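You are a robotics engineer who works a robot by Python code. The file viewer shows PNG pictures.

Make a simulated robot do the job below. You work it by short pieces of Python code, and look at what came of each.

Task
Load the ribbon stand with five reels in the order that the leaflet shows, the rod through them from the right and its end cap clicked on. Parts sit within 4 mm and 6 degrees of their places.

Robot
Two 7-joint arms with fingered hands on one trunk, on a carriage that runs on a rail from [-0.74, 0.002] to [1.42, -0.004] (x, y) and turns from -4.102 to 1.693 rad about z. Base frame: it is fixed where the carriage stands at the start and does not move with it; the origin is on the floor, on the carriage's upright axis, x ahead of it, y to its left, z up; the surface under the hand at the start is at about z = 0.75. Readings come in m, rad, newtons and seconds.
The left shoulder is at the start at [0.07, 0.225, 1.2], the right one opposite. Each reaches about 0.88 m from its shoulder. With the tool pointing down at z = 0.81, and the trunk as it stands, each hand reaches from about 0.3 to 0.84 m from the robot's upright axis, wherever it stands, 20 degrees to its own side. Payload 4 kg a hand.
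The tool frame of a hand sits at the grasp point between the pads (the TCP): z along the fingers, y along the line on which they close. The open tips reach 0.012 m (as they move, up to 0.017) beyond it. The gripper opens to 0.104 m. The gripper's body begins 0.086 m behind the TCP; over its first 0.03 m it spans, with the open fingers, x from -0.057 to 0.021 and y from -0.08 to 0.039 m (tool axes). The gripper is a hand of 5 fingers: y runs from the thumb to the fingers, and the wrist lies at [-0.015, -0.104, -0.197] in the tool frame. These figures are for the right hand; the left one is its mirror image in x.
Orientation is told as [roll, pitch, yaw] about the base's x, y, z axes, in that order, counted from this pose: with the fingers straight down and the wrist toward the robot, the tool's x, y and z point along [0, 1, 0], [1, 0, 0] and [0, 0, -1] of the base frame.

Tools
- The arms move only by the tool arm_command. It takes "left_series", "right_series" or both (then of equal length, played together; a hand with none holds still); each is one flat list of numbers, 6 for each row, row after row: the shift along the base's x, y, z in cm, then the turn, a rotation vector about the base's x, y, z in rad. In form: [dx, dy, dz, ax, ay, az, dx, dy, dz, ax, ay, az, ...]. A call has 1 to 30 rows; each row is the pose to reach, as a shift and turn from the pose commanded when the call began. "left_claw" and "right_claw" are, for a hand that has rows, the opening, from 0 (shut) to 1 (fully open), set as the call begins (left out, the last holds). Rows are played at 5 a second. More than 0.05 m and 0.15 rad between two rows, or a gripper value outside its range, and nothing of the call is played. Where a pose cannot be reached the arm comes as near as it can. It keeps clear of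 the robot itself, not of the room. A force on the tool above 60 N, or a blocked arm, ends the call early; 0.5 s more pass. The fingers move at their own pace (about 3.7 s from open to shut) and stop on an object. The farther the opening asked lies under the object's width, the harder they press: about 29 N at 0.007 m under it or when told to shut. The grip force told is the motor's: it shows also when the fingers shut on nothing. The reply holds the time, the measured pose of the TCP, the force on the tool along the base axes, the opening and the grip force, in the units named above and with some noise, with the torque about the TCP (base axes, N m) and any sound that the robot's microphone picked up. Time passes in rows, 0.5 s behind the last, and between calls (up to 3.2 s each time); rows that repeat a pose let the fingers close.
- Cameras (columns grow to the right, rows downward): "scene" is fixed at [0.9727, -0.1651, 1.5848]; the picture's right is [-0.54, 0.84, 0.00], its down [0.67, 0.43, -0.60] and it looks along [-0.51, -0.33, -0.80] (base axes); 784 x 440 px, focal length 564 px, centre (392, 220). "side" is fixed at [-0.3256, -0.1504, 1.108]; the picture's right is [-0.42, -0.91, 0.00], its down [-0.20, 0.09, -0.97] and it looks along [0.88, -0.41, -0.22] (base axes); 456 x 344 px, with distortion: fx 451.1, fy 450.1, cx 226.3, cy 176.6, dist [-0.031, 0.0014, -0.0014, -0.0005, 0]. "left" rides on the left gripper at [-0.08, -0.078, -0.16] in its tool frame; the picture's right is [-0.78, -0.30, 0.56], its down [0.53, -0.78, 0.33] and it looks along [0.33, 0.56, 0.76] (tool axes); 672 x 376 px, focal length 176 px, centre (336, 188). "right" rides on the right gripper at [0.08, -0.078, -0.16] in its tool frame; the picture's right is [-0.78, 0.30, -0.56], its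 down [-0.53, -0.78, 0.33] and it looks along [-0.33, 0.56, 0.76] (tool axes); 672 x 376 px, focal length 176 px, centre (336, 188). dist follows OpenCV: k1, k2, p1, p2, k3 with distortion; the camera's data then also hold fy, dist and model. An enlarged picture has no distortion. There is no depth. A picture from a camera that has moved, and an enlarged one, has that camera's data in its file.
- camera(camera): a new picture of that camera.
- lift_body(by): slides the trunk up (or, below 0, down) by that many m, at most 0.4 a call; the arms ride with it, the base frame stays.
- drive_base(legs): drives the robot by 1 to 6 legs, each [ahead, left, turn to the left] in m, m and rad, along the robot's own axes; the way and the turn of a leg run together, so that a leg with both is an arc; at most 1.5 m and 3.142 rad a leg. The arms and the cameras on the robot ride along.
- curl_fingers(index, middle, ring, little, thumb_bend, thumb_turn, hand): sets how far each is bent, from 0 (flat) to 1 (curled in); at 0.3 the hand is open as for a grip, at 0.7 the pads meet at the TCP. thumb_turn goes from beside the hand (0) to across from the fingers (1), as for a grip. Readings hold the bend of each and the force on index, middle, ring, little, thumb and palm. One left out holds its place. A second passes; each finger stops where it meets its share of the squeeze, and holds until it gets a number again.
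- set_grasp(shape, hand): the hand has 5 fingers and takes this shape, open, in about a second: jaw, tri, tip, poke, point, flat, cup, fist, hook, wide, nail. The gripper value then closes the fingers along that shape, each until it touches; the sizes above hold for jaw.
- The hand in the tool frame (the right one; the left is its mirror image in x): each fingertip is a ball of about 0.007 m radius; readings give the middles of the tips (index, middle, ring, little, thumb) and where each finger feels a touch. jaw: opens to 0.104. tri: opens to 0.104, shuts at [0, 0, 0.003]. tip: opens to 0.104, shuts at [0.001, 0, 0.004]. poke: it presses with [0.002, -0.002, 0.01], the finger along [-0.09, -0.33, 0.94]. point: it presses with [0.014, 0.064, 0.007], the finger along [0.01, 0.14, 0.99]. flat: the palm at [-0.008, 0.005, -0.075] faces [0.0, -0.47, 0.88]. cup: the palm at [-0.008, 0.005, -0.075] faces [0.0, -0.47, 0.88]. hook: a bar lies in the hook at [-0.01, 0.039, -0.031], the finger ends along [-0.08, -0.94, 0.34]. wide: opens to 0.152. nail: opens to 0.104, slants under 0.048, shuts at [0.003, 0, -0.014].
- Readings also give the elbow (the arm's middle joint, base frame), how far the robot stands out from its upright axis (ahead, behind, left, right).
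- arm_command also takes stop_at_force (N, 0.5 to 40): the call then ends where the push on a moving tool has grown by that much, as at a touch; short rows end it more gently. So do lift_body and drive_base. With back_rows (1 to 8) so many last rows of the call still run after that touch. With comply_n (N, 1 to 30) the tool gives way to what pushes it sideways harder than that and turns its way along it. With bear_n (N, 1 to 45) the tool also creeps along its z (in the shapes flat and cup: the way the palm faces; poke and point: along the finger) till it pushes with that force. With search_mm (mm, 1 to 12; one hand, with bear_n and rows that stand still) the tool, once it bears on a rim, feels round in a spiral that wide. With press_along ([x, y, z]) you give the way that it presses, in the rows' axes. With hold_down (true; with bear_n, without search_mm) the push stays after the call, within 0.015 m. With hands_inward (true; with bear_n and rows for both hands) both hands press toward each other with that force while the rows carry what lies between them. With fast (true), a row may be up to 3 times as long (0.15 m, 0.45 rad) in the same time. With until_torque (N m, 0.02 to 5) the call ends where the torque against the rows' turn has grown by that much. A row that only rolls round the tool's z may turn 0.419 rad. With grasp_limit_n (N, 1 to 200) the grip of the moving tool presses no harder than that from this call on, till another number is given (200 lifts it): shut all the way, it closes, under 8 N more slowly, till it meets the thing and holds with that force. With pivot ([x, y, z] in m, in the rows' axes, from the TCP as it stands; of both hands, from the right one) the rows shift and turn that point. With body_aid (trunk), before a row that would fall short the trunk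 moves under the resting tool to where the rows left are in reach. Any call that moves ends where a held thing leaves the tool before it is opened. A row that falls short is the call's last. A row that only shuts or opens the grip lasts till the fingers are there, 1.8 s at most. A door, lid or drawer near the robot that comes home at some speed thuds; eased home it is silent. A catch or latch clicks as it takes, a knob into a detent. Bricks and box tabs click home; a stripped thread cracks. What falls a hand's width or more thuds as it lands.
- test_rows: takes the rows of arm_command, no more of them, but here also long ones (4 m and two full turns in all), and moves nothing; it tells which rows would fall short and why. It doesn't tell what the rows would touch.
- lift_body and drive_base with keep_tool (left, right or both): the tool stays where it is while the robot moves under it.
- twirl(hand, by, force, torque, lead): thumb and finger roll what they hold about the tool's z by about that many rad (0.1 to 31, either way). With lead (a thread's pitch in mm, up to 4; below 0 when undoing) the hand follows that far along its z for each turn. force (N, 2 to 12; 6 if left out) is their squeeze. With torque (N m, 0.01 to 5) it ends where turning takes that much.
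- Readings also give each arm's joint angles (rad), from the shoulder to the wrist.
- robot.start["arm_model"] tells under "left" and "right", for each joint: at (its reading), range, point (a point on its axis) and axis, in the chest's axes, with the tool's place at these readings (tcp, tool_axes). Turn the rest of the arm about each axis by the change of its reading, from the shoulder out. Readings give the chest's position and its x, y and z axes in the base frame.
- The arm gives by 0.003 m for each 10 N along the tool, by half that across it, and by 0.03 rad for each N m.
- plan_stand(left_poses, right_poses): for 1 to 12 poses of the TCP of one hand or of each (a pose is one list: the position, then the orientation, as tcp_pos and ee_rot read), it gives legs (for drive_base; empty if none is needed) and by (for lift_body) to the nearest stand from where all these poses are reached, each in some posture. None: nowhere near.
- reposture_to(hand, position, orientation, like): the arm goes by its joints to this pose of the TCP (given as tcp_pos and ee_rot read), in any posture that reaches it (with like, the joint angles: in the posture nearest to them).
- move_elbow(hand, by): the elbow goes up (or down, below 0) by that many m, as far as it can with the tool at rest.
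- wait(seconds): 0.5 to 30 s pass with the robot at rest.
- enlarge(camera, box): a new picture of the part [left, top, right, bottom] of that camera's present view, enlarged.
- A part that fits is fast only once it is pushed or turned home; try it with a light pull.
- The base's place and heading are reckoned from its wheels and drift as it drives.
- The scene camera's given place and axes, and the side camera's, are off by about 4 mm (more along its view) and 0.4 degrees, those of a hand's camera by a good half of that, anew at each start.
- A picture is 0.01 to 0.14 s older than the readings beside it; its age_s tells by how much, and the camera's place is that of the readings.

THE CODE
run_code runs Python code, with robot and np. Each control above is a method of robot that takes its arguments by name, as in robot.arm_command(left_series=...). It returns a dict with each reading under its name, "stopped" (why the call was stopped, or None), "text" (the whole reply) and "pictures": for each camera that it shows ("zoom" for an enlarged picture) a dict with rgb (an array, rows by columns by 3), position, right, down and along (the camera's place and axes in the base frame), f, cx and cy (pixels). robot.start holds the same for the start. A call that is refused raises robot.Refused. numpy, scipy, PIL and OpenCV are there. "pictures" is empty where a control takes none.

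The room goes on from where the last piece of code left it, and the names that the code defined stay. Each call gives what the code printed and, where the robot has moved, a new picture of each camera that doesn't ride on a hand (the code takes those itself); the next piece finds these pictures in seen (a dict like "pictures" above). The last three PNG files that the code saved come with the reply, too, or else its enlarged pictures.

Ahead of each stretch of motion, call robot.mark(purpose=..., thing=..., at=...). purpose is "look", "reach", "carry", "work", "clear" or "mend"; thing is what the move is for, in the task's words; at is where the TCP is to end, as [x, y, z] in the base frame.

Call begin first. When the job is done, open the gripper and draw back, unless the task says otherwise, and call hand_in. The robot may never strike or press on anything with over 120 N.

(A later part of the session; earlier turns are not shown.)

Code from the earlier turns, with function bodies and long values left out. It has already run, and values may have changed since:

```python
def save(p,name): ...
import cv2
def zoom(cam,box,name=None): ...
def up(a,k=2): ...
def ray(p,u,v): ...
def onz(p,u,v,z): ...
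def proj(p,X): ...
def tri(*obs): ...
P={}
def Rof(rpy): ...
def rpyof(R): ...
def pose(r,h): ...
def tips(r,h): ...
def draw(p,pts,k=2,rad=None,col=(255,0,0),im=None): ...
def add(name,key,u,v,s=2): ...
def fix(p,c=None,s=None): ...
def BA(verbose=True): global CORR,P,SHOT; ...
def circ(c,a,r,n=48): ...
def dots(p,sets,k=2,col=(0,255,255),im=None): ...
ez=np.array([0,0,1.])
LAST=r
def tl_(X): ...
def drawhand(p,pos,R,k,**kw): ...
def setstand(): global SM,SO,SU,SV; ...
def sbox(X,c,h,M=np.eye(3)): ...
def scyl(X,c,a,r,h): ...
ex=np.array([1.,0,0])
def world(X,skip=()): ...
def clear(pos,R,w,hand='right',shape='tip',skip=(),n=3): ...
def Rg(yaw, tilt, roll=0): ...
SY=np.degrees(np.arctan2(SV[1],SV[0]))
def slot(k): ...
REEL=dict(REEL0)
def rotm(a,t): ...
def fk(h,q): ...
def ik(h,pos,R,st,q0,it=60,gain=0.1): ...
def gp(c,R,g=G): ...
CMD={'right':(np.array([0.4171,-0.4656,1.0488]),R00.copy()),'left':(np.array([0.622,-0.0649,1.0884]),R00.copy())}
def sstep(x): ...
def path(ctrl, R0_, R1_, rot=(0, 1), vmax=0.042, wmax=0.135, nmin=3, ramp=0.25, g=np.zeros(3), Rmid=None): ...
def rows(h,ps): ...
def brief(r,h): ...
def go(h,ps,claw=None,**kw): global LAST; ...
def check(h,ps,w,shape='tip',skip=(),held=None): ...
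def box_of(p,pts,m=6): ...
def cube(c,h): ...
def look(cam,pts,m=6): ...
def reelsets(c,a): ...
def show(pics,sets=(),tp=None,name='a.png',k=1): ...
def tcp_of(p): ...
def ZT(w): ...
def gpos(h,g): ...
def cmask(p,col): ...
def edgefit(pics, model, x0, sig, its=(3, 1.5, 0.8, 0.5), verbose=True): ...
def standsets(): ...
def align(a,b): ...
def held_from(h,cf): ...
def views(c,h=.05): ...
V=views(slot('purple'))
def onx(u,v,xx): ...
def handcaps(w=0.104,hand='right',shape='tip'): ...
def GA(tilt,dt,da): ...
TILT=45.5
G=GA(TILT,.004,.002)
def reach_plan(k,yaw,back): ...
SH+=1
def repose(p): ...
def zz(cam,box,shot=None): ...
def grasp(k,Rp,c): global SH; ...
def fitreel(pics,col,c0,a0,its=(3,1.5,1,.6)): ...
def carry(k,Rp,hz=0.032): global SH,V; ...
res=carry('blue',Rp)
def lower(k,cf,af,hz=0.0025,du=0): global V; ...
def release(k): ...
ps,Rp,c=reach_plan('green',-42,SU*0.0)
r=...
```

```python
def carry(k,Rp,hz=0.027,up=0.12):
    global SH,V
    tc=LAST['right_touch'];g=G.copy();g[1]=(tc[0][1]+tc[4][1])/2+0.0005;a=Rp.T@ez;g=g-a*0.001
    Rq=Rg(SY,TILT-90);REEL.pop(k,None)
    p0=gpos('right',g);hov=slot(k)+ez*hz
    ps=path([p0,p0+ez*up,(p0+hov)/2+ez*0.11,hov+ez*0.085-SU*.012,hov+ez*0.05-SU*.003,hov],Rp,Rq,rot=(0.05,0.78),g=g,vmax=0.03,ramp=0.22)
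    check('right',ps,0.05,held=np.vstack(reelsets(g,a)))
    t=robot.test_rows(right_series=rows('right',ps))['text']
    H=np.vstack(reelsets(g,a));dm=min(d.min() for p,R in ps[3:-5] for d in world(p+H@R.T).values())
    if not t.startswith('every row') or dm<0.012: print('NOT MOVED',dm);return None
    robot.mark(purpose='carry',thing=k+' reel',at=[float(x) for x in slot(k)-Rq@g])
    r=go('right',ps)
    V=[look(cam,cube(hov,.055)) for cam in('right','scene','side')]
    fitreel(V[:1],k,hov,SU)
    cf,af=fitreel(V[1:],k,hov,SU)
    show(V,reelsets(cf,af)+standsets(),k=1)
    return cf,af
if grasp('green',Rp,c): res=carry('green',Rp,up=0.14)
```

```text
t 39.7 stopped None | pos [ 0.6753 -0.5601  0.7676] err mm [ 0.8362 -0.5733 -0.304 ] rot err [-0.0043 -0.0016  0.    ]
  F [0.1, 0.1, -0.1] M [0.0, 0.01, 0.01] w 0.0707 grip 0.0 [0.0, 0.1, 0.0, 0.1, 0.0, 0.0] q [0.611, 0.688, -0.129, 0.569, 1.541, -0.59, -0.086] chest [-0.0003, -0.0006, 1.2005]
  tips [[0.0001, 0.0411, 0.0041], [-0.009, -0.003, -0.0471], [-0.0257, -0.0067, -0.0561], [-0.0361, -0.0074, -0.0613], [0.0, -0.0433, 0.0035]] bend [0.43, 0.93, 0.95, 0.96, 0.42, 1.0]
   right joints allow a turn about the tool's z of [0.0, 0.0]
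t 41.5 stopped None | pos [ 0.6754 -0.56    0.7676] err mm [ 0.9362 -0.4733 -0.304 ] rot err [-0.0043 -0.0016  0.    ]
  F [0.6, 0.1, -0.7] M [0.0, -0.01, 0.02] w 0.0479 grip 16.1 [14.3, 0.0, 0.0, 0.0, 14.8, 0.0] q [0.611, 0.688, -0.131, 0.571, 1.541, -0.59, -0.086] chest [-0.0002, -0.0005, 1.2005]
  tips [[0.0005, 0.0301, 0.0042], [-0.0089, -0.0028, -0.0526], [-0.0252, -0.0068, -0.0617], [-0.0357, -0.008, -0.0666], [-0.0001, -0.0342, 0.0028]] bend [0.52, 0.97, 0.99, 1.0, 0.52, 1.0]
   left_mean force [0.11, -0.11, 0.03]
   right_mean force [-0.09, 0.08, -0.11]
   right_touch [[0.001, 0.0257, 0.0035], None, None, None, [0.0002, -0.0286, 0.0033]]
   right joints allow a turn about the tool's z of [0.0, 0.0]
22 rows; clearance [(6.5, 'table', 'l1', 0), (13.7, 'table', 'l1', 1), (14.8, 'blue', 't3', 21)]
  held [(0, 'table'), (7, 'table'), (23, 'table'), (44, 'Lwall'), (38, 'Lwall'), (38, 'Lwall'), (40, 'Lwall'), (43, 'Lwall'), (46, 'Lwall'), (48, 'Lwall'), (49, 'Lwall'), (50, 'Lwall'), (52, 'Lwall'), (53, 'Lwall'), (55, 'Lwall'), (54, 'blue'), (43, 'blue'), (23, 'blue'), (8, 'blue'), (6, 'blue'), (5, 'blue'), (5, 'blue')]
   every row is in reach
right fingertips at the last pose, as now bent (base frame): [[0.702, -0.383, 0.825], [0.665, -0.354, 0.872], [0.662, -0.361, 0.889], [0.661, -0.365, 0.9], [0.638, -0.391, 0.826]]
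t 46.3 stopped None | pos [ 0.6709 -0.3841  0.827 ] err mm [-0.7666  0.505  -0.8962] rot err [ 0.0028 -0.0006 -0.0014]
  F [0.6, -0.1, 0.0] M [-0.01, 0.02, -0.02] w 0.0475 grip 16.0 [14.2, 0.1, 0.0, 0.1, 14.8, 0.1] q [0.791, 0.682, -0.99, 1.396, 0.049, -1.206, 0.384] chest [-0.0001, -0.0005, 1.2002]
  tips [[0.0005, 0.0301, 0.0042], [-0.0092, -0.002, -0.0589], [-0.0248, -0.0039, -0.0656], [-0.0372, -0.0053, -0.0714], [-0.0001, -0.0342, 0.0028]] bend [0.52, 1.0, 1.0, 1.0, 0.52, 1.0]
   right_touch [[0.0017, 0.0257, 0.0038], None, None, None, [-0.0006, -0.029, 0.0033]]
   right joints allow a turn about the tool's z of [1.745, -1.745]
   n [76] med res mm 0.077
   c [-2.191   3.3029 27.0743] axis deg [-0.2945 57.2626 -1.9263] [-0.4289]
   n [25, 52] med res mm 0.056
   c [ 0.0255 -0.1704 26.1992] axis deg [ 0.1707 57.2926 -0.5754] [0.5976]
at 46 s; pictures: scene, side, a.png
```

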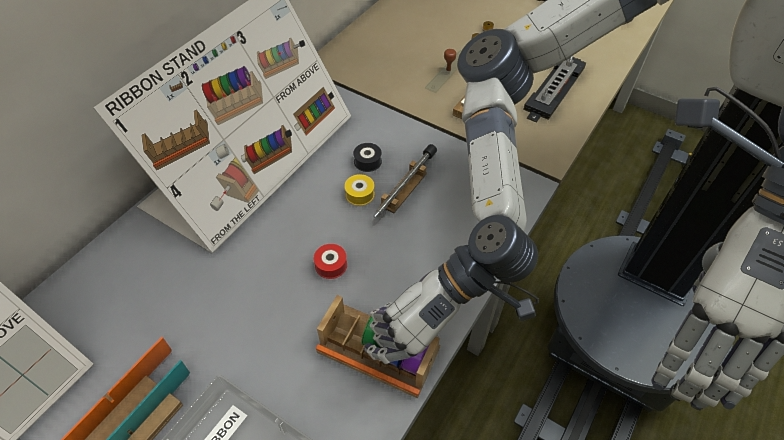

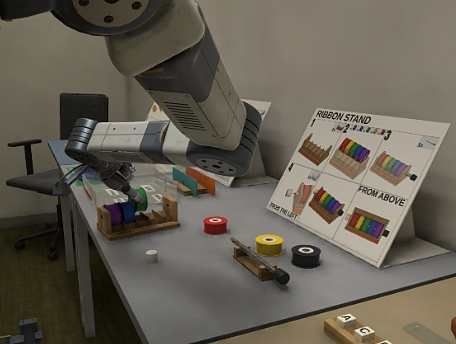

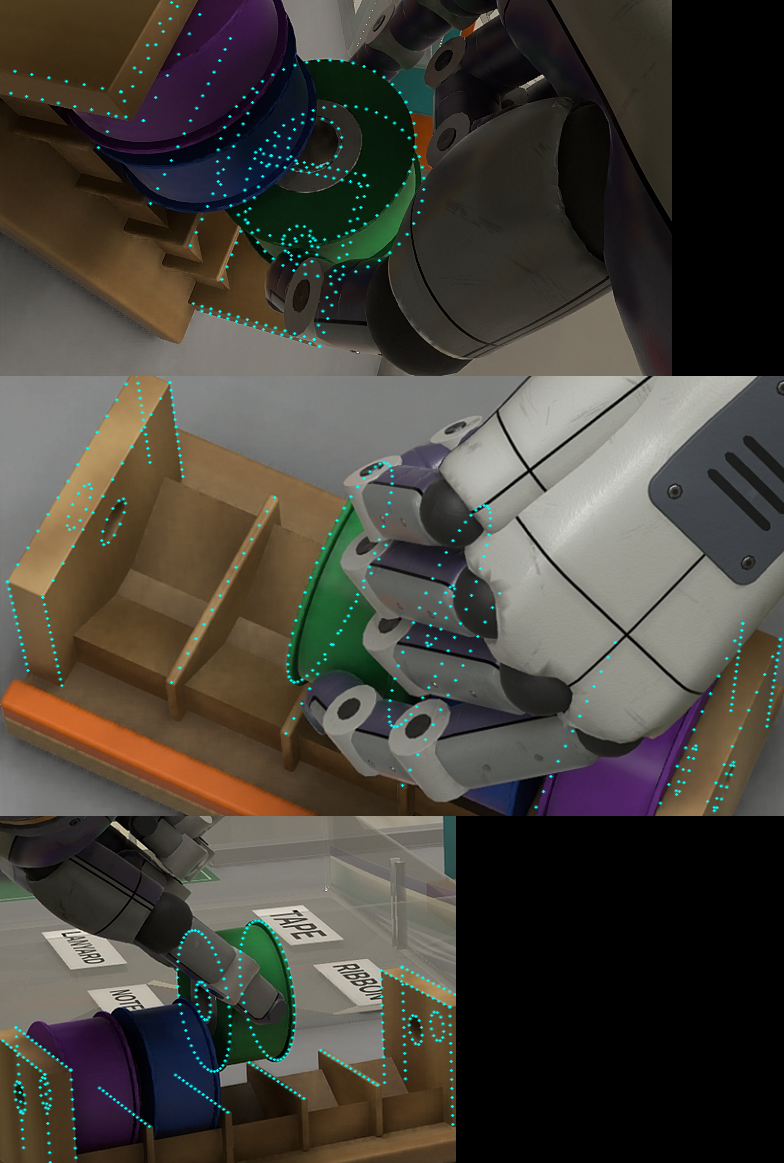

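```python
cf,af=lower('green',*res)
if not LAST['stopped'] and np.linalg.norm(cf-slot('green'))<0.005:
    r=release('green')
for yaw in(-32,-28,-24,-20,-16):
    R=Rg(yaw,TILT);print(yaw,clear(REEL['yellow'][0]-R@G,R,0.07,n=5))
ps,Rp,c=reach_plan('yellow',-25,SU*0.0)
```

```text
[(4.2, 'blue', 't3'), (13.1, 'div', 't3'), (14.4, 'purple', 't1')]
t 48.1 stopped None | pos [ 0.671  -0.3847  0.8042] err mm [-0.611  -0.1843 -0.0566] rot err [0.0003 0.0021 0.0026]
  F [-0.1, 1.0, -0.2] M [0.01, 0.0, 0.0] w 0.0476 grip 16.2 [14.1, 0.0, 0.0, 0.0, 14.8, 0.0] q [0.766, 0.665, -0.995, 1.347, 0.028, -1.152, 0.403] chest [-0.0001, -0.0005, 1.2002]
  tips [[0.0005, 0.0301, 0.0042], [-0.0092, -0.002, -0.0589], [-0.0248, -0.0039, -0.0656], [-0.0372, -0.0053, -0.0714], [0.0019, -0.0339, 0.0035]] bend [0.52, 1.0, 1.0, 1.0, 0.52, 1.0]
   right_touch [[0.0011, 0.0261, 0.0039], None, None, None, [0.0005, -0.0287, 0.0028]]
   right joints allow a turn about the tool's z of [1.571, -1.745]
   n [25, 39] med res mm 0.042
   c [-0.1501 -0.0899  2.2599] axis deg [ 0.3954 57.2928  0.4248] [2.8826]
t 49.4 stopped None | pos [ 0.671  -0.3846  0.8044] err mm [-0.611  -0.0843  0.1434] rot err [0.0003 0.0021 0.0026]
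  F [0.3, -0.2, -0.2] M [-0.03, 0.01, 0.02] w 0.0697 grip 0.0 [0.0, 0.0, 0.0, 0.1, 0.1, 0.0] q [0.766, 0.665, -0.995, 1.349, 0.028, -1.152, 0.403] chest [-0.0002, -0.0005, 1.2002]
  tips [[0.0, 0.0404, 0.0034], [-0.0091, -0.0039, -0.047], [-0.0245, -0.0057, -0.0568], [-0.0368, -0.008, -0.0628], [-0.0004, -0.0422, 0.0028]] bend [0.43, 0.93, 0.96, 0.97, 0.43, 1.0]
   left_mean force [-0.02, -0.14, -0.11]
   right_mean force [0.12, -0.03, -0.15]
   right joints allow a turn about the tool's z of [1.571, -1.745]
-32 [(1.7, 'yellow', 'm2'), (5.4, 'table', 'l1'), (7.4, 'black', 'l3'), (19.5, 'holder', 't3'), (32.2, 'rod', 't3')]
-28 [(1.7, 'yellow', 'm2'), (5.4, 'table', 'l1'), (12.4, 'black', 'l3'), (22.0, 'holder', 't3'), (34.9, 'rod', 't3')]
-24 [(1.7, 'yellow', 'm2'), (5.4, 'table', 'l1'), (10.9, 'black', 't2'), (24.7, 'holder', 't3'), (37.7, 'rod', 't3')]
-20 [(1.7, 'yellow', 'm2'), (5.4, 'table', 'l1'), (9.1, 'black', 't2'), (27.4, 'holder', 't3'), (40.5, 'rod', 't3')]
-16 [(1.7, 'yellow', 'm2'), (5.4, 'table', 'l1'), (7.6, 'black', 't2'), (30.3, 'holder', 't3'), (32.6, 'leaf', 'wrist2')]
21 rows; clearance [(5.0, 'blue', 'm2', 0), (8.3, 'green', 't3', 1), (14.9, 'green', 'i3', 2)]
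   every row is in reach
right fingertips at the last pose, as now bent (base frame): [[0.459, -0.618, 0.795], [0.4, -0.638, 0.825], [0.39, -0.653, 0.82], [0.383, -0.664, 0.816], [0.383, -0.583, 0.796]]
at 49 s; pictures: scene, side, a.png
```

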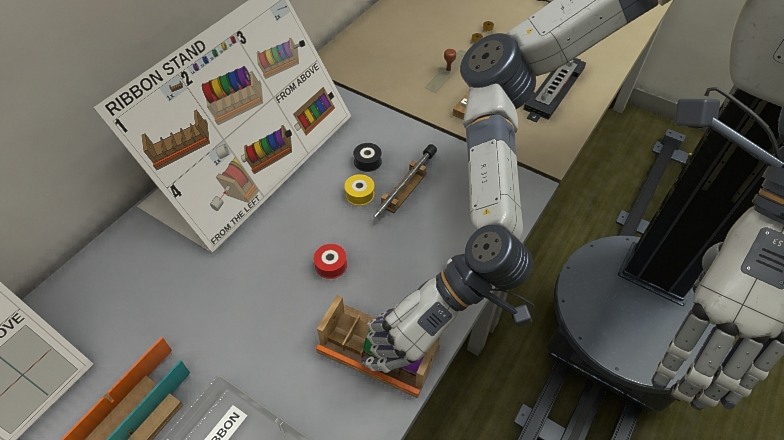

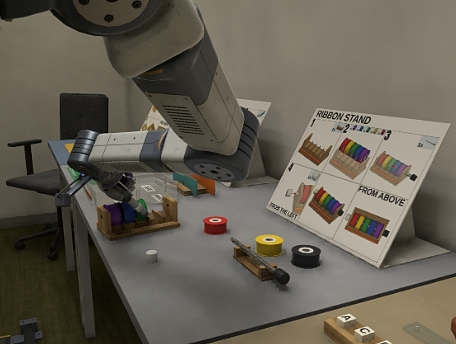

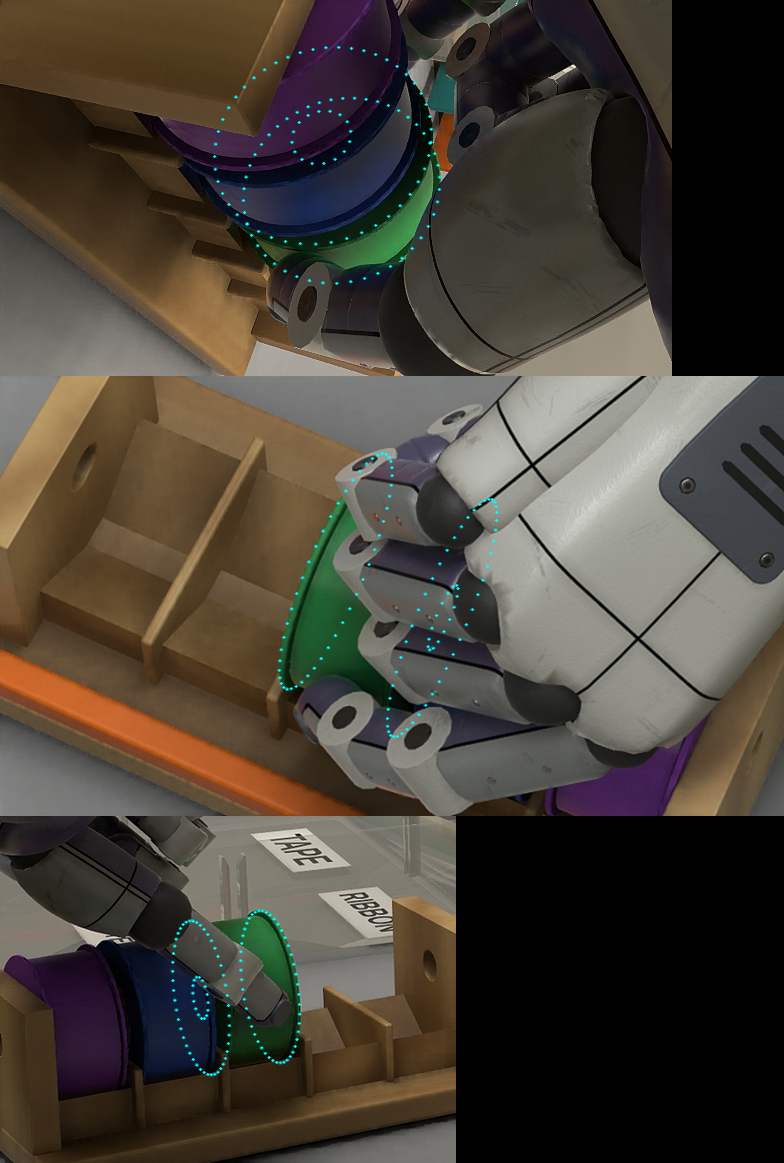

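```python
ps,Rp,c=reach_plan('yellow',-27,SU*0.0)
pts,rad,nm=handcaps(0.07);print([round(float((world(p+pts@R.T)['leaf']-rad).min())*1000) for p,R in ps+[(c-Rp@G,Rp)]])
robot.mark(purpose='reach',thing='yellow reel',at=[float(x) for x in c-Rp@G])
r=go('right',ps)
pa=look('right',cube(c+ez*.02,.06));pb=look('scene',cube(c+ez*.02,.09));pc=look('side',cube(c+ez*.02,.1))
show([pa,pb,pc],reelsets(c,ez),tips(r,'right')[[0,4]],k=1)
```

```text
22 rows; clearance [(4.9, 'blue', 'm2', 0), (7.9, 'green', 't3', 1), (13.9, 'green', 'i3', 2)]
   every row is in reach
right fingertips at the last pose, as now bent (base frame): [[0.458, -0.619, 0.795], [0.398, -0.637, 0.825], [0.388, -0.652, 0.82], [0.381, -0.662, 0.816], [0.384, -0.582, 0.796]]
[338, 339, 339, 336, 327, 317, 307, 297, 283, 264, 244, 225, 205, 185, 166, 143, 117, 91, 74, 65, 61, 61, 47]
t 54.9 stopped None | pos [ 0.4195 -0.603   0.7984] err mm [-0.4782  0.0288  0.4356] rot err [-0.0019  0.001   0.0022]
  F [-0.8, 0.0, -1.0] M [-0.05, 0.01, 0.0] w 0.0697 grip 0.1 [0.0, 0.0, 0.0, 0.1, 0.0, 0.0] q [-0.199, 0.728, 0.681, 1.175, 1.609, -1.119, -0.267] chest [-0.0002, -0.0005, 1.2003]
  tips [[0.0, 0.0404, 0.0034], [-0.0091, -0.0039, -0.047], [-0.0253, -0.007, -0.0543], [-0.0362, -0.0074, -0.0626], [-0.0004, -0.0422, 0.0028]] bend [0.43, 0.93, 0.95, 0.96, 0.43, 1.0]
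   right joints allow a turn about the tool's z of [2.443, -0.873]
at 55 s; pictures: scene, side, a.png
```

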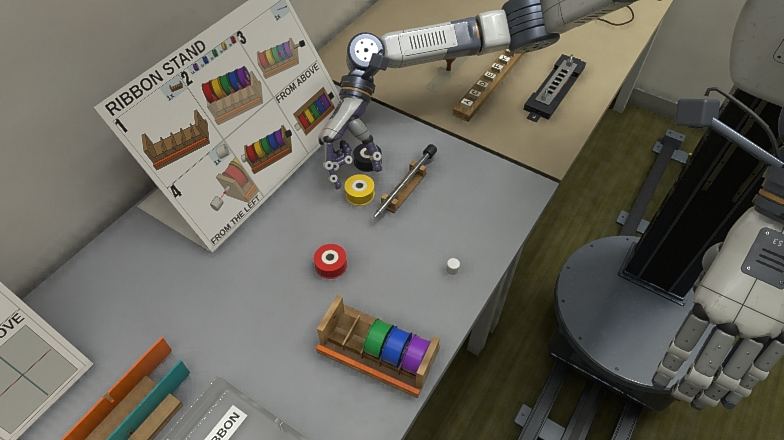

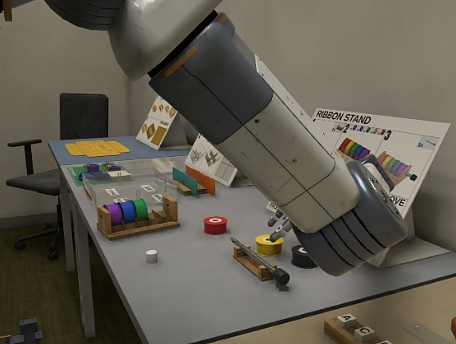

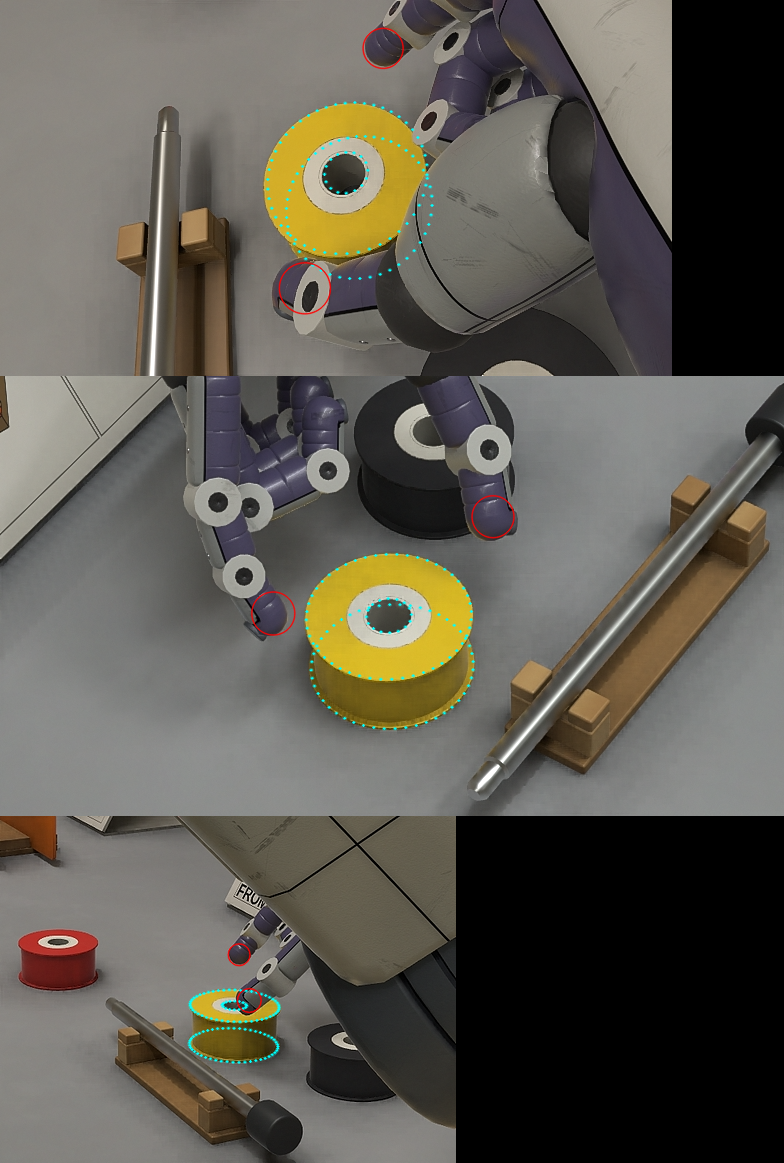

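```python
print(LAST['right_elbow'])
ptip=look('right',cube(P['tip']-ex*0.008,.016),m=2)
show([ptip],[circ([x,-0.5327,0.773],ex,r_,24) for x,r_ in[(0.469,.002),(0.464,.004),(0.454,.005)]],k=2,name='b.png')
if grasp('yellow',Rp,c): res=carry('yellow',Rp,up=0.14)
```

```text
[0.0378, -0.4587, 0.9556]
t 56.1 stopped None | pos [ 0.4197 -0.6025  0.7691] err mm [-0.2782  0.5288  1.1356] rot err [-0.0028 -0.0008  0.0022]
  F [-0.8, 0.0, 0.0] M [-0.01, -0.04, -0.03] w 0.0697 grip 0.0 [0.0, 0.1, 0.0, 0.0, 0.0, 0.0] q [-0.152, 0.705, 0.656, 1.08, 1.611, -1.11, -0.356] chest [-0.0002, -0.0005, 1.2003]
  tips [[0.0, 0.0404, 0.0034], [-0.0091, -0.0039, -0.047], [-0.0253, -0.007, -0.0543], [-0.0362, -0.0074, -0.0626], [-0.0004, -0.0422, 0.0028]] bend [0.43, 0.93, 0.95, 0.96, 0.43, 1.0]
   right joints allow a turn about the tool's z of [2.443, -0.698]
t 57.6 stopped None | pos [ 0.4196 -0.6026  0.7691] err mm [-0.3782  0.4288  1.1356] rot err [-0.0028  0.0014  0.0012]
  F [0.1, 0.0, 0.0] M [0.0, 0.01, -0.04] w 0.0471 grip 16.6 [14.7, 0.1, 0.0, 0.0, 14.5, 0.0] q [-0.154, 0.705, 0.654, 1.082, 1.611, -1.108, -0.354] chest [-0.0002, -0.0005, 1.2003]
  tips [[-0.0011, 0.0286, 0.0042], [-0.0089, -0.0041, -0.0527], [-0.0258, -0.007, -0.0593], [-0.0357, -0.0074, -0.066], [-0.0002, -0.0343, 0.003]] bend [0.53, 0.96, 0.98, 0.99, 0.52, 1.0]
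   left_mean force [-0.04, 0.11, -0.02]
   right_mean force [-0.03, -0.25, 0.05]
   right_touch [[0.0004, 0.0255, 0.0038], None, None, None, [0.0007, -0.0286, 0.0036]]
   right joints allow a turn about the tool's z of [2.443, -0.698]
23 rows; clearance [(6.5, 'table', 'l1', 0), (13.1, 'table', 'l1', 1), (14.7, 'green', 't3', 22)]
  held [(0, 'table'), (7, 'table'), (17, 'holder'), (24, 'holder'), (43, 'holder'), (57, 'rod'), (67, 'rod'), (75, 'rod'), (84, 'rod'), (88, 'red'), (89, 'red'), (89, 'red'), (83, 'Lwall'), (72, 'Lwall'), (62, 'Lwall'), (53, 'Lwall'), (46, 'Lwall'), (40, 'green'), (19, 'green'), (7, 'green'), (5, 'green'), (5, 'green'), (5, 'green')]
   every row is in reach
right fingertips at the last pose, as now bent (base frame): [[0.705, -0.415, 0.826], [0.668, -0.385, 0.872], [0.666, -0.392, 0.888], [0.665, -0.396, 0.9], [0.643, -0.422, 0.826]]
t 62.6 stopped None | pos [ 0.6763 -0.4144  0.8288] err mm [0.411  0.9162 0.9038] rot err [-0.0008 -0.0041 -0.0034]
  F [-0.2, 0.2, -1.3] M [-0.02, -0.01, -0.01] w 0.0459 grip 15.9 [15.1, 0.1, 0.0, 0.1, 14.7, 0.0] q [0.628, 0.595, -0.641, 1.358, -0.066, -1.14, 0.152] chest [0.0, 0.0011, 1.2005]
  tips [[-0.0011, 0.0286, 0.0042], [-0.0092, -0.002, -0.059], [-0.0248, -0.0032, -0.0656], [-0.0365, -0.0066, -0.0703], [-0.0003, -0.034, 0.003]] bend [0.52, 1.0, 1.0, 1.0, 0.52, 1.0]
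   right_touch [[-0.0015, 0.0246, 0.0043], None, None, None, [-0.0002, -0.0284, 0.0046]]
   right joints allow a turn about the tool's z of [1.745, -1.745]
   n [80] med res mm 0.078
   c [ -0.7099 -29.0549  27.7326] axis deg [-0.6283 57.2884 -0.6674] [-0.4282]
   n [24, 66] med res mm 0.095
   c [  0.3313 -32.5213  26.8506] axis deg [ 0.5082 57.2696 -1.6568] [0.3325]
at 63 s; pictures: scene, side, b.png, a.png
```

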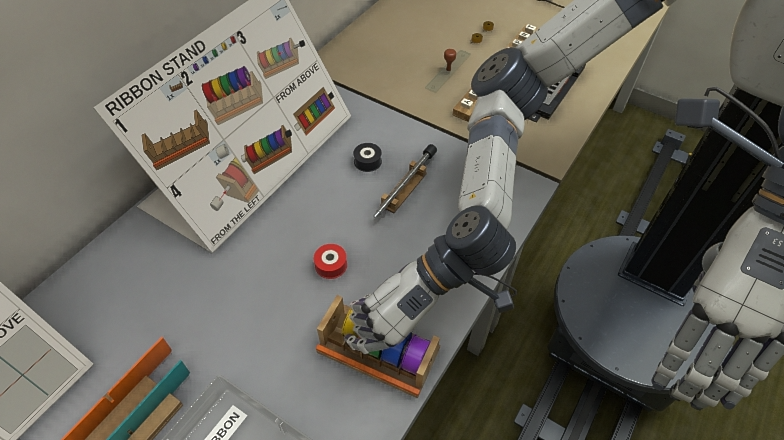

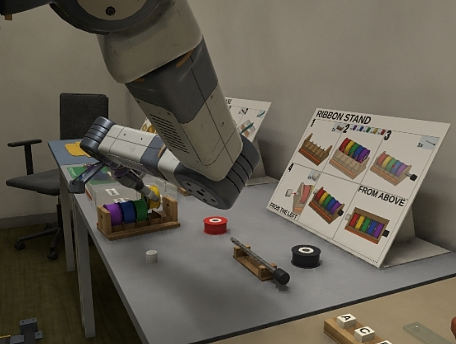

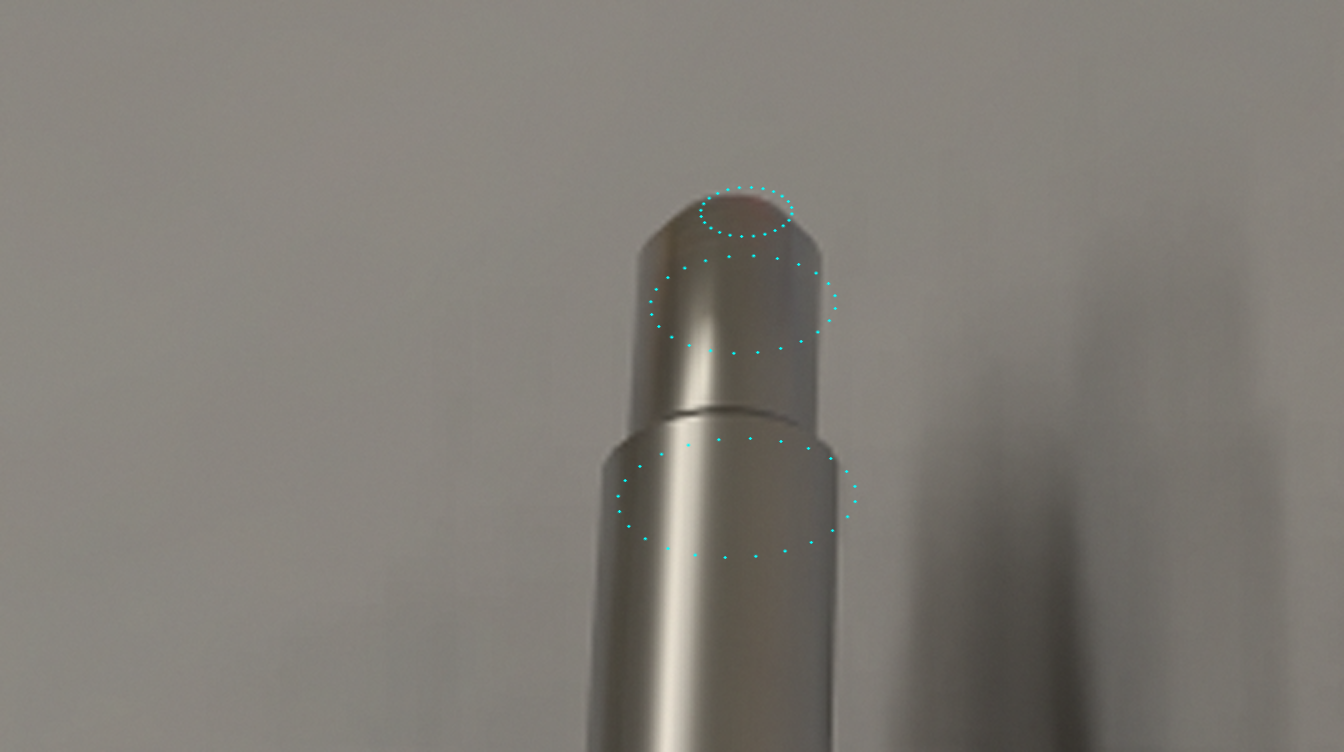

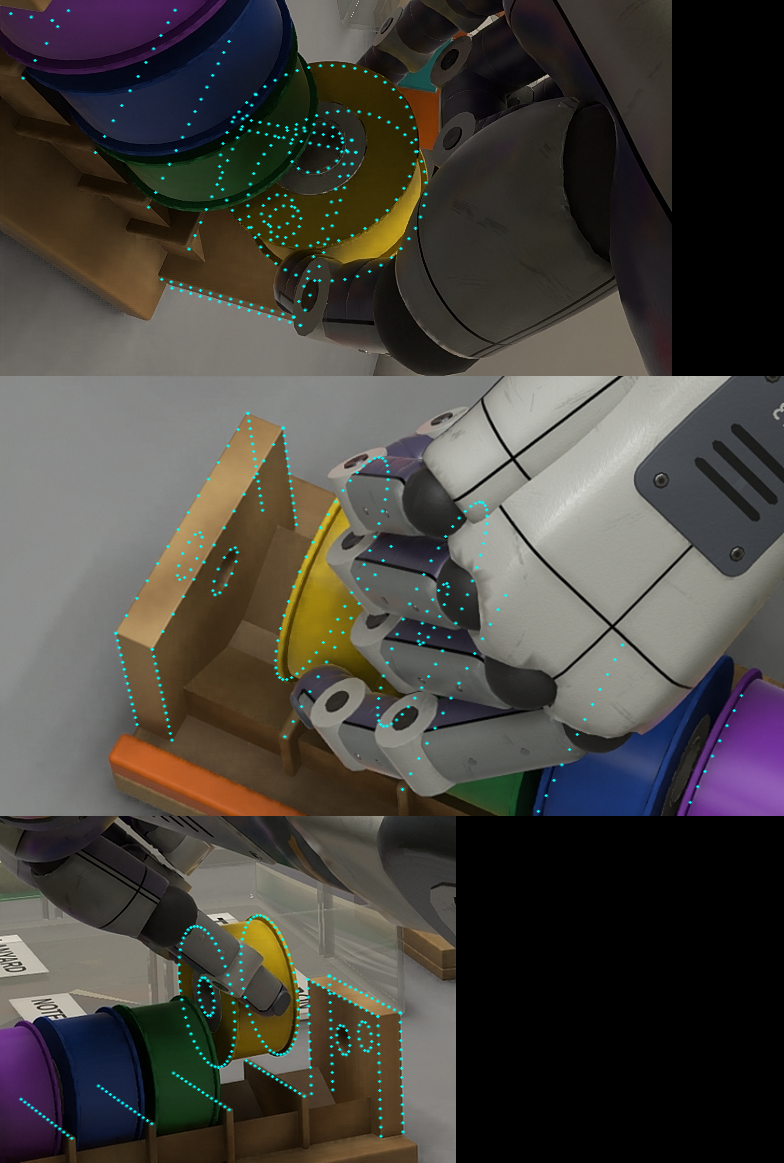

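```python
a_=SM@np.array([0.004,1,-0.018]);a_/=np.linalg.norm(a_)
cf,af=lower('yellow',res[0],a_)
if not LAST['stopped'] and np.linalg.norm(cf-slot('yellow'))<0.005:
    r=release('yellow')
    for yaw in(-100,-90,-80,-70,-60):
        R=Rg(yaw,TILT);print(yaw,clear(REEL['red'][0]-R@G,R,0.07,n=4),ik('right',REEL['red'][0],R,(0,0,1.2),r['right_joint angles'])[0])
    ps,Rp,c=reach_plan('red',-75,SU*0.0)
```

```text
[(3.6, 'green', 't3'), (12.0, 'div', 't3'), (14.2, 'blue', 't1')]
t 64.3 stopped None | pos [ 0.6758 -0.413   0.8032] err mm [ 0.4539  0.9796 -0.4763] rot err [ 0.0023 -0.0047  0.0006]
  F [0.4, 0.7, -0.4] M [-0.01, -0.02, -0.01] w 0.0459 grip 16.3 [15.1, 0.1, 0.1, 0.0, 14.6, 0.0] q [0.607, 0.578, -0.642, 1.309, -0.077, -1.079, 0.173] chest [0.0, 0.0012, 1.2005]
  tips [[-0.0011, 0.0286, 0.0042], [-0.0092, -0.002, -0.059], [-0.0248, -0.0032, -0.0656], [-0.0365, -0.0066, -0.0703], [-0.0003, -0.034, 0.003]] bend [0.52, 1.0, 1.0, 1.0, 0.52, 1.0]
   right_touch [[-0.0013, 0.0257, 0.0042], None, None, None, [-0.0004, -0.0293, 0.0039]]
   right joints allow a turn about the tool's z of [1.571, -1.571]
   n [24, 37] med res mm 0.067
   c [  0.4796 -30.6421   1.5536] axis deg [ 0.0525 57.2877 -0.9601] [0.]
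t 65.7 stopped None | pos [ 0.6759 -0.4131  0.8035] err mm [ 0.5539  0.8796 -0.1763] rot err [ 0.0023 -0.0047  0.0006]
  F [0.1, 0.2, 0.3] M [-0.06, 0.03, 0.01] w 0.0707 grip 0.1 [0.0, 0.0, 0.0, 0.1, 0.1, 0.1] q [0.607, 0.578, -0.642, 1.309, -0.077, -1.079, 0.173] chest [0.0, 0.0012, 1.2005]
  tips [[0.0, 0.0408, 0.0043], [-0.0092, -0.0039, -0.048], [-0.025, -0.0062, -0.0585], [-0.0356, -0.0079, -0.063], [-0.0008, -0.0426, 0.0033]] bend [0.43, 0.93, 0.97, 0.97, 0.42, 1.0]
   left_mean force [-0.04, 0.26, -0.06]
   right_mean force [-0.03, 0.05, 0.01]
   right joints allow a turn about the tool's z of [1.571, -1.571]
-100 [(1.7, 'red', 'm2'), (5.3, 'table', 'l1'), (12.3, 'rod', 'palm'), (42.5, 'holder', 'palm')] [ 0.2263  0.1443  0.4216  1.4099 -0.5643 -0.8697  1.7821]
-90 [(1.7, 'red', 'm2'), (5.3, 'table', 'l1'), (16.6, 'rod', 'palm'), (42.2, 'holder', 'palm')] [ 0.1668  0.2166  0.4154  1.4339 -0.3187 -0.7839  1.5818]
-80 [(1.7, 'red', 'm2'), (5.3, 'table', 'l1'), (22.9, 'rod', 'palm'), (41.5, 'holder', 'palm')] [ 0.1126  0.3198  0.3838  1.4257 -0.0404 -0.7101  1.3897]
-70 [(1.7, 'red', 'm2'), (5.3, 'table', 'l1'), (31.7, 'rod', 'palm'), (41.9, 'holder', 'palm')] [ 0.0666  0.4542  0.3175  1.3853  0.2678 -0.6321  1.2043]
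-60 [(1.7, 'red', 'm2'), (5.3, 'table', 'l1'), (42.6, 'rod', 'wrist'), (46.4, 'holder', 'wrist')] [ 0.04    0.6153  0.2036  1.3128  0.6296 -0.5371  0.991 ]
24 rows; clearance [(4.2, 'green', 'm2', 0), (7.3, 'yellow', 't3', 1), (13.6, 'yellow', 'i3', 2)]
   every row is in reach
right fingertips at the last pose, as now bent (base frame): [[0.59, -0.588, 0.795], [0.537, -0.556, 0.825], [0.518, -0.558, 0.821], [0.507, -0.559, 0.817], [0.568, -0.507, 0.796]]
at 66 s; pictures: scene, side, a.png
```

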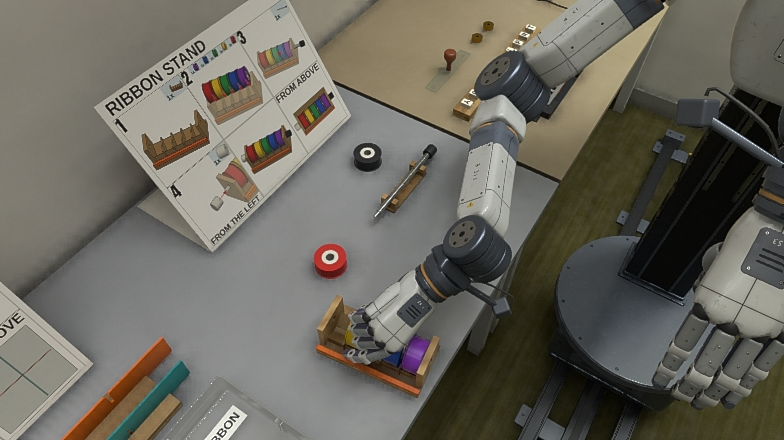

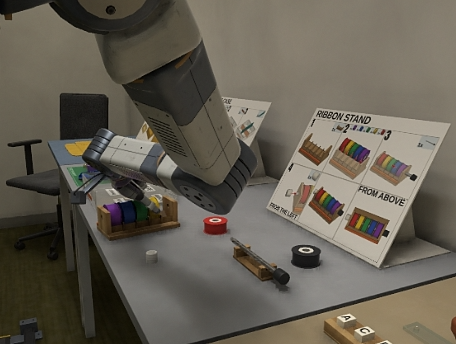

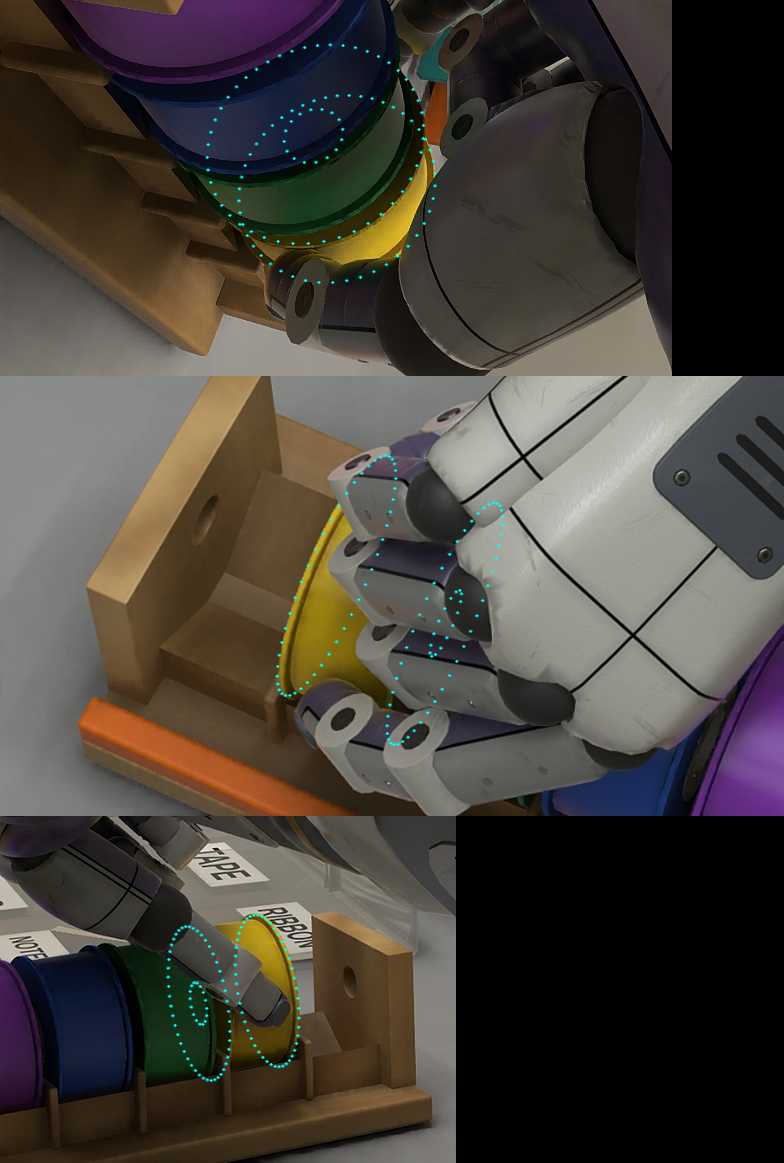

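```python
ps,Rp,c=reach_plan('red',-45,SU*0.0)
robot.mark(purpose='reach',thing='red reel',at=[float(x) for x in c-Rp@G])
r=go('right',ps)
pb=look('scene',cube(c+ez*.02,.07));pc=look('scene',cube(SO,.1))
show([pb,pc],reelsets(c,ez),tips(r,'right')[[0,4]],k=1,name='b.png')
if not r['stopped'] and np.linalg.norm(pose(r,'right')[0]-CMD['right'][0])<0.0025 and grasp('red',Rp,c): res=carry('red',Rp,hz=0.052,up=0.12)
```

```text
21 rows; clearance [(4.5, 'green', 'm2', 0), (8.0, 'yellow', 't3', 1), (15.4, 'red', 't3', 20)]
   every row is in reach
right fingertips at the last pose, as now bent (base frame): [[0.609, -0.579, 0.795], [0.547, -0.578, 0.825], [0.532, -0.59, 0.821], [0.523, -0.596, 0.817], [0.549, -0.52, 0.796]]
t 70.2 stopped None | pos [ 0.5784 -0.5514  0.7975] err mm [ 0.2499  1.0592 -0.4227] rot err [-0.0015 -0.0013 -0.0006]
  F [1.0, -0.7, 0.2] M [-0.03, 0.02, 0.02] w 0.0707 grip 0.0 [0.1, 0.0, 0.0, 0.0, 0.0, 0.0] q [0.093, 0.651, 0.328, 1.251, 1.107, -0.73, 0.375] chest [0.0001, 0.0011, 1.2002]
  tips [[0.0, 0.0408, 0.0043], [-0.0097, -0.0045, -0.0466], [-0.0251, -0.0073, -0.056], [-0.0364, -0.0087, -0.062], [-0.0008, -0.0426, 0.0033]] bend [0.43, 0.93, 0.95, 0.96, 0.42, 1.0]
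   right joints allow a turn about the tool's z of [1.92, -1.047]
t 71.4 stopped None | pos [ 0.5791 -0.5526  0.7685] err mm [ 0.9499 -0.1408  0.5773] rot err [-0.0015 -0.0013 -0.0006]
  F [1.5, 0.3, -0.3] M [-0.01, 0.0, -0.01] w 0.0707 grip 0.0 [0.0, 0.1, 0.0, 0.0, 0.1, 0.0] q [0.115, 0.623, 0.314, 1.159, 1.159, -0.682, 0.265] chest [0.0, 0.0012, 1.2002]
  tips [[0.0, 0.0408, 0.0043], [-0.0097, -0.0045, -0.0466], [-0.0251, -0.0073, -0.056], [-0.0364, -0.0087, -0.062], [-0.0008, -0.0426, 0.0033]] bend [0.43, 0.93, 0.95, 0.96, 0.42, 1.0]
   right joints allow a turn about the tool's z of [1.92, -0.873]
t 73.2 stopped None | pos [ 0.5791 -0.5526  0.7685] err mm [ 0.9499 -0.1408  0.5773] rot err [-0.0015 -0.0013 -0.0006]
  F [0.3, 0.0, -0.1] M [0.03, 0.03, -0.01] w 0.0467 grip 16.3 [14.6, 0.0, 0.1, 0.0, 14.6, 0.0] q [0.115, 0.623, 0.314, 1.159, 1.159, -0.682, 0.267] chest [0.0, 0.0012, 1.2002]
  tips [[0.001, 0.0292, 0.0039], [-0.0084, -0.0035, -0.0528], [-0.0256, -0.0061, -0.0603], [-0.0368, -0.008, -0.0672], [-0.0001, -0.0342, 0.0034]] bend [0.53, 0.97, 0.99, 1.0, 0.51, 1.0]
   left_mean force [-0.01, -0.24, -0.15]
   right_mean force [0.14, 0.02, 0.05]
   right_touch [[0.0017, 0.0248, 0.0061], None, None, None, [0.0013, -0.0299, 0.005]]
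   right joints allow a turn about the tool's z of [1.92, -0.873]
22 rows; clearance [(6.5, 'table', 'l1', 0), (13.6, 'table', 'l1', 1), (29.2, 'table', 'l1', 2)]
  held [(0, 'table'), (7, 'table'), (23, 'table'), (46, 'table'), (57, 'Lwall'), (54, 'Lwall'), (54, 'Lwall'), (55, 'Lwall'), (57, 'Lwall'), (58, 'Lwall'), (60, 'Lwall'), (61, 'Lwall'), (63, 'Lwall'), (64, 'Lwall'), (65, 'Lwall'), (65, 'Lwall'), (59, 'yellow'), (44, 'yellow'), (21, 'yellow'), (7, 'yellow'), (5, 'yellow'), (5, 'yellow')]
   every row is in reach
right fingertips at the last pose, as now bent (base frame): [[0.71, -0.444, 0.85], [0.673, -0.416, 0.897], [0.671, -0.422, 0.914], [0.67, -0.426, 0.926], [0.648, -0.452, 0.851]]
t 77.9 stopped None | pos [ 0.6814 -0.4472  0.853 ] err mm [ 0.3966 -1.2922  0.1038] rot err [0.0026 0.0004 0.0056]
  F [0.4, 0.2, -0.4] M [-0.01, 0.01, -0.01] w 0.0466 grip 16.6 [15.0, 0.0, 0.0, 0.0, 15.0, 0.0] q [0.672, 0.665, -0.644, 1.356, 0.03, -1.119, 0.101] chest [0.0005, 0.0003, 1.1997]
  tips [[0.001, 0.0292, 0.0039], [-0.0092, -0.003, -0.0589], [-0.0252, -0.005, -0.0662], [-0.0371, -0.006, -0.0698], [0.0001, -0.0358, 0.0028]] bend [0.53, 1.0, 1.0, 1.0, 0.51, 1.0]
   right_touch [[0.001, 0.0255, 0.0036], None, None, None, [0.0007, -0.0305, 0.0041]]
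   right joints allow a turn about the tool's z of [1.745, -1.571]
   n [142] med res mm 0.072
   c [ -1.4194 -59.9006  51.8764] axis deg [-0.4565 57.2936 -0.207 ] [-0.5662]
   n [24, 134] med res mm 0.087
   c [  0.8398 -63.1116  50.4509] axis deg [-0.4697 57.2937 -0.1519] [-0.1835]
at 78 s; pictures: scene, side, b.png, a.png
```

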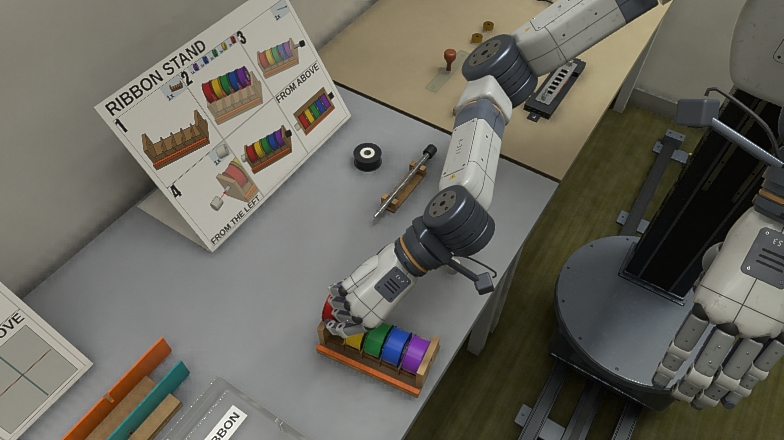

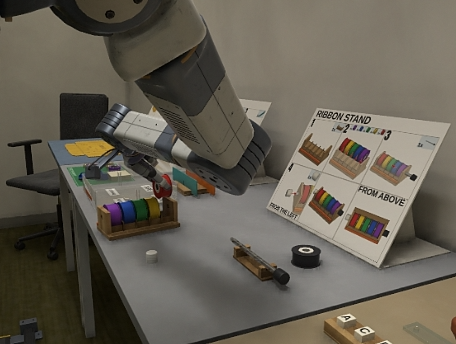

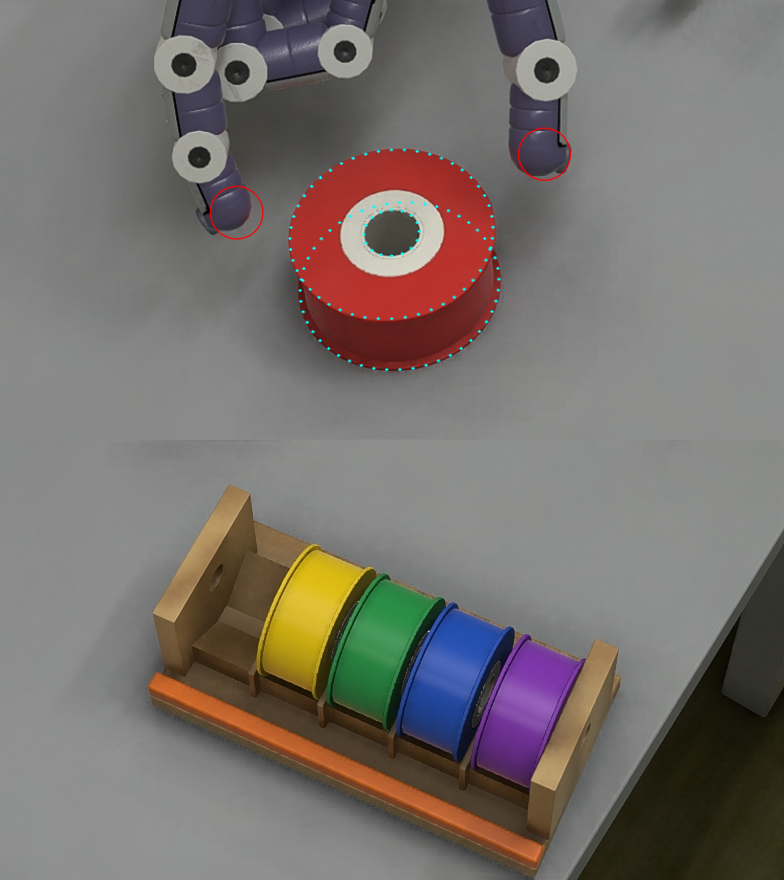

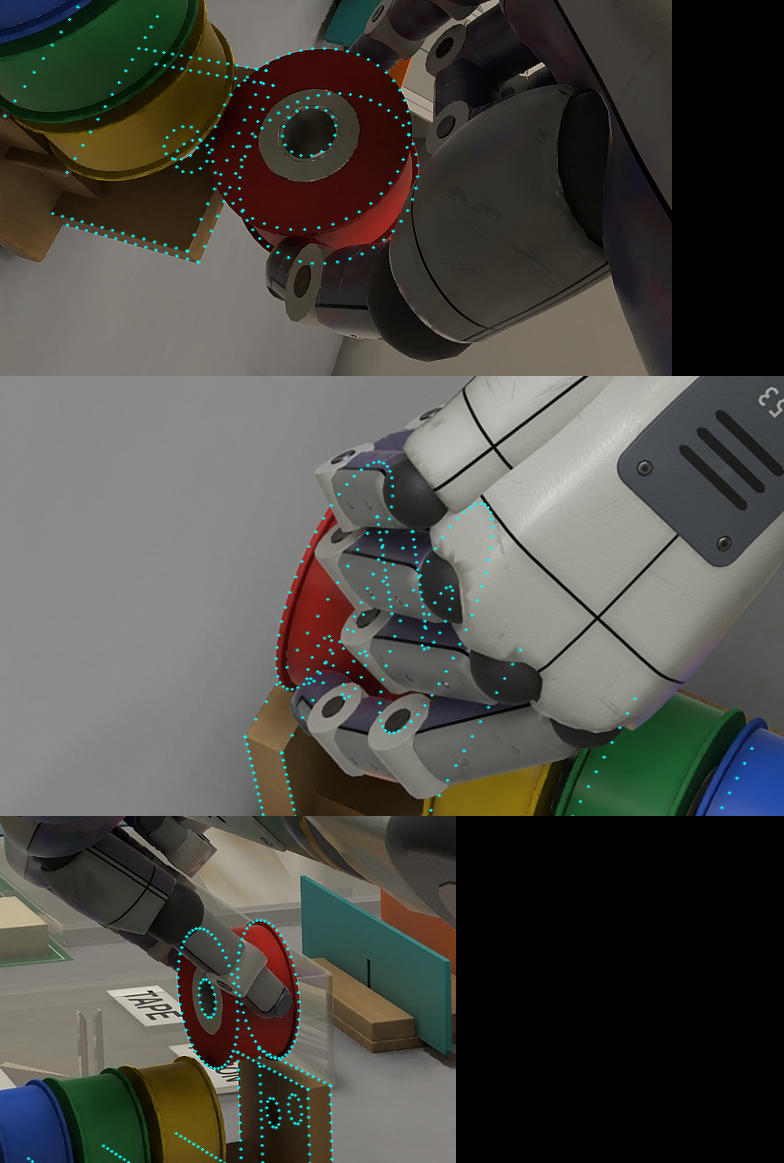

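```python
cf,af=res;g=held_from('right',cf);Rn=CMD['right'][1];tgt=slot('red')+ez*0.0025-SU*0.0001;h=cf[2]-tgt[2]
pts_=[tgt+ez*hh+SU*du for hh,du in[(h-.001,.0007),(h-.004,.001),(h-.009,.001),(h-.015,.0007),(h-.021,.0003),(h-.027,0),(h-.033,0),(h-.039,0),(h-.044,0),(0.001,0),(0,0)]]
ps=[(p-Rn@g,Rn) for p in pts_];print(clear(*ps[-1],0.05))
r=go('right',ps,stop_at_force=4)
V=[look(cam,cube(tgt,.055)) for cam in('right','scene','side')]
cf,af=fitreel(V[1:],'red',tgt,SU,its=(2,1,.6))
show(V,reelsets(tgt,SU),k=1)
```

```text
[(3.6, 'yellow', 't3'), (9.6, 'Lwall', 't3'), (13.1, 'div', 't3')]
t 80.6 stopped None | pos [ 0.6812 -0.445   0.8042] err mm [ 1.1635  0.0168 -0.7453] rot err [ 0.0028 -0.0006  0.0046]
  F [0.9, 0.2, -0.6] M [-0.02, -0.02, -0.02] w 0.0466 grip 15.8 [15.0, 0.1, 0.1, 0.1, 15.0, 0.0] q [0.63, 0.623, -0.656, 1.26, -0.04, -1.023, 0.161] chest [0.0005, 0.0003, 1.1997]
  tips [[0.001, 0.0292, 0.0039], [-0.0092, -0.003, -0.0589], [-0.0252, -0.005, -0.0662], [-0.0371, -0.006, -0.0698], [0.0001, -0.0358, 0.0028]] bend [0.53, 1.0, 1.0, 1.0, 0.51, 1.0]
   right_touch [[0.0005, 0.0246, 0.004], None, None, None, [0.0012, -0.03, 0.0042]]
   right joints allow a turn about the tool's z of [1.571, -1.571]
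   n [23, 41] med res mm 0.06
   c [ -0.1532 -62.592    2.523 ] axis deg [-0.2275 57.295  -0.1816] [0.]
at 81 s; pictures: scene, side, a.png
```

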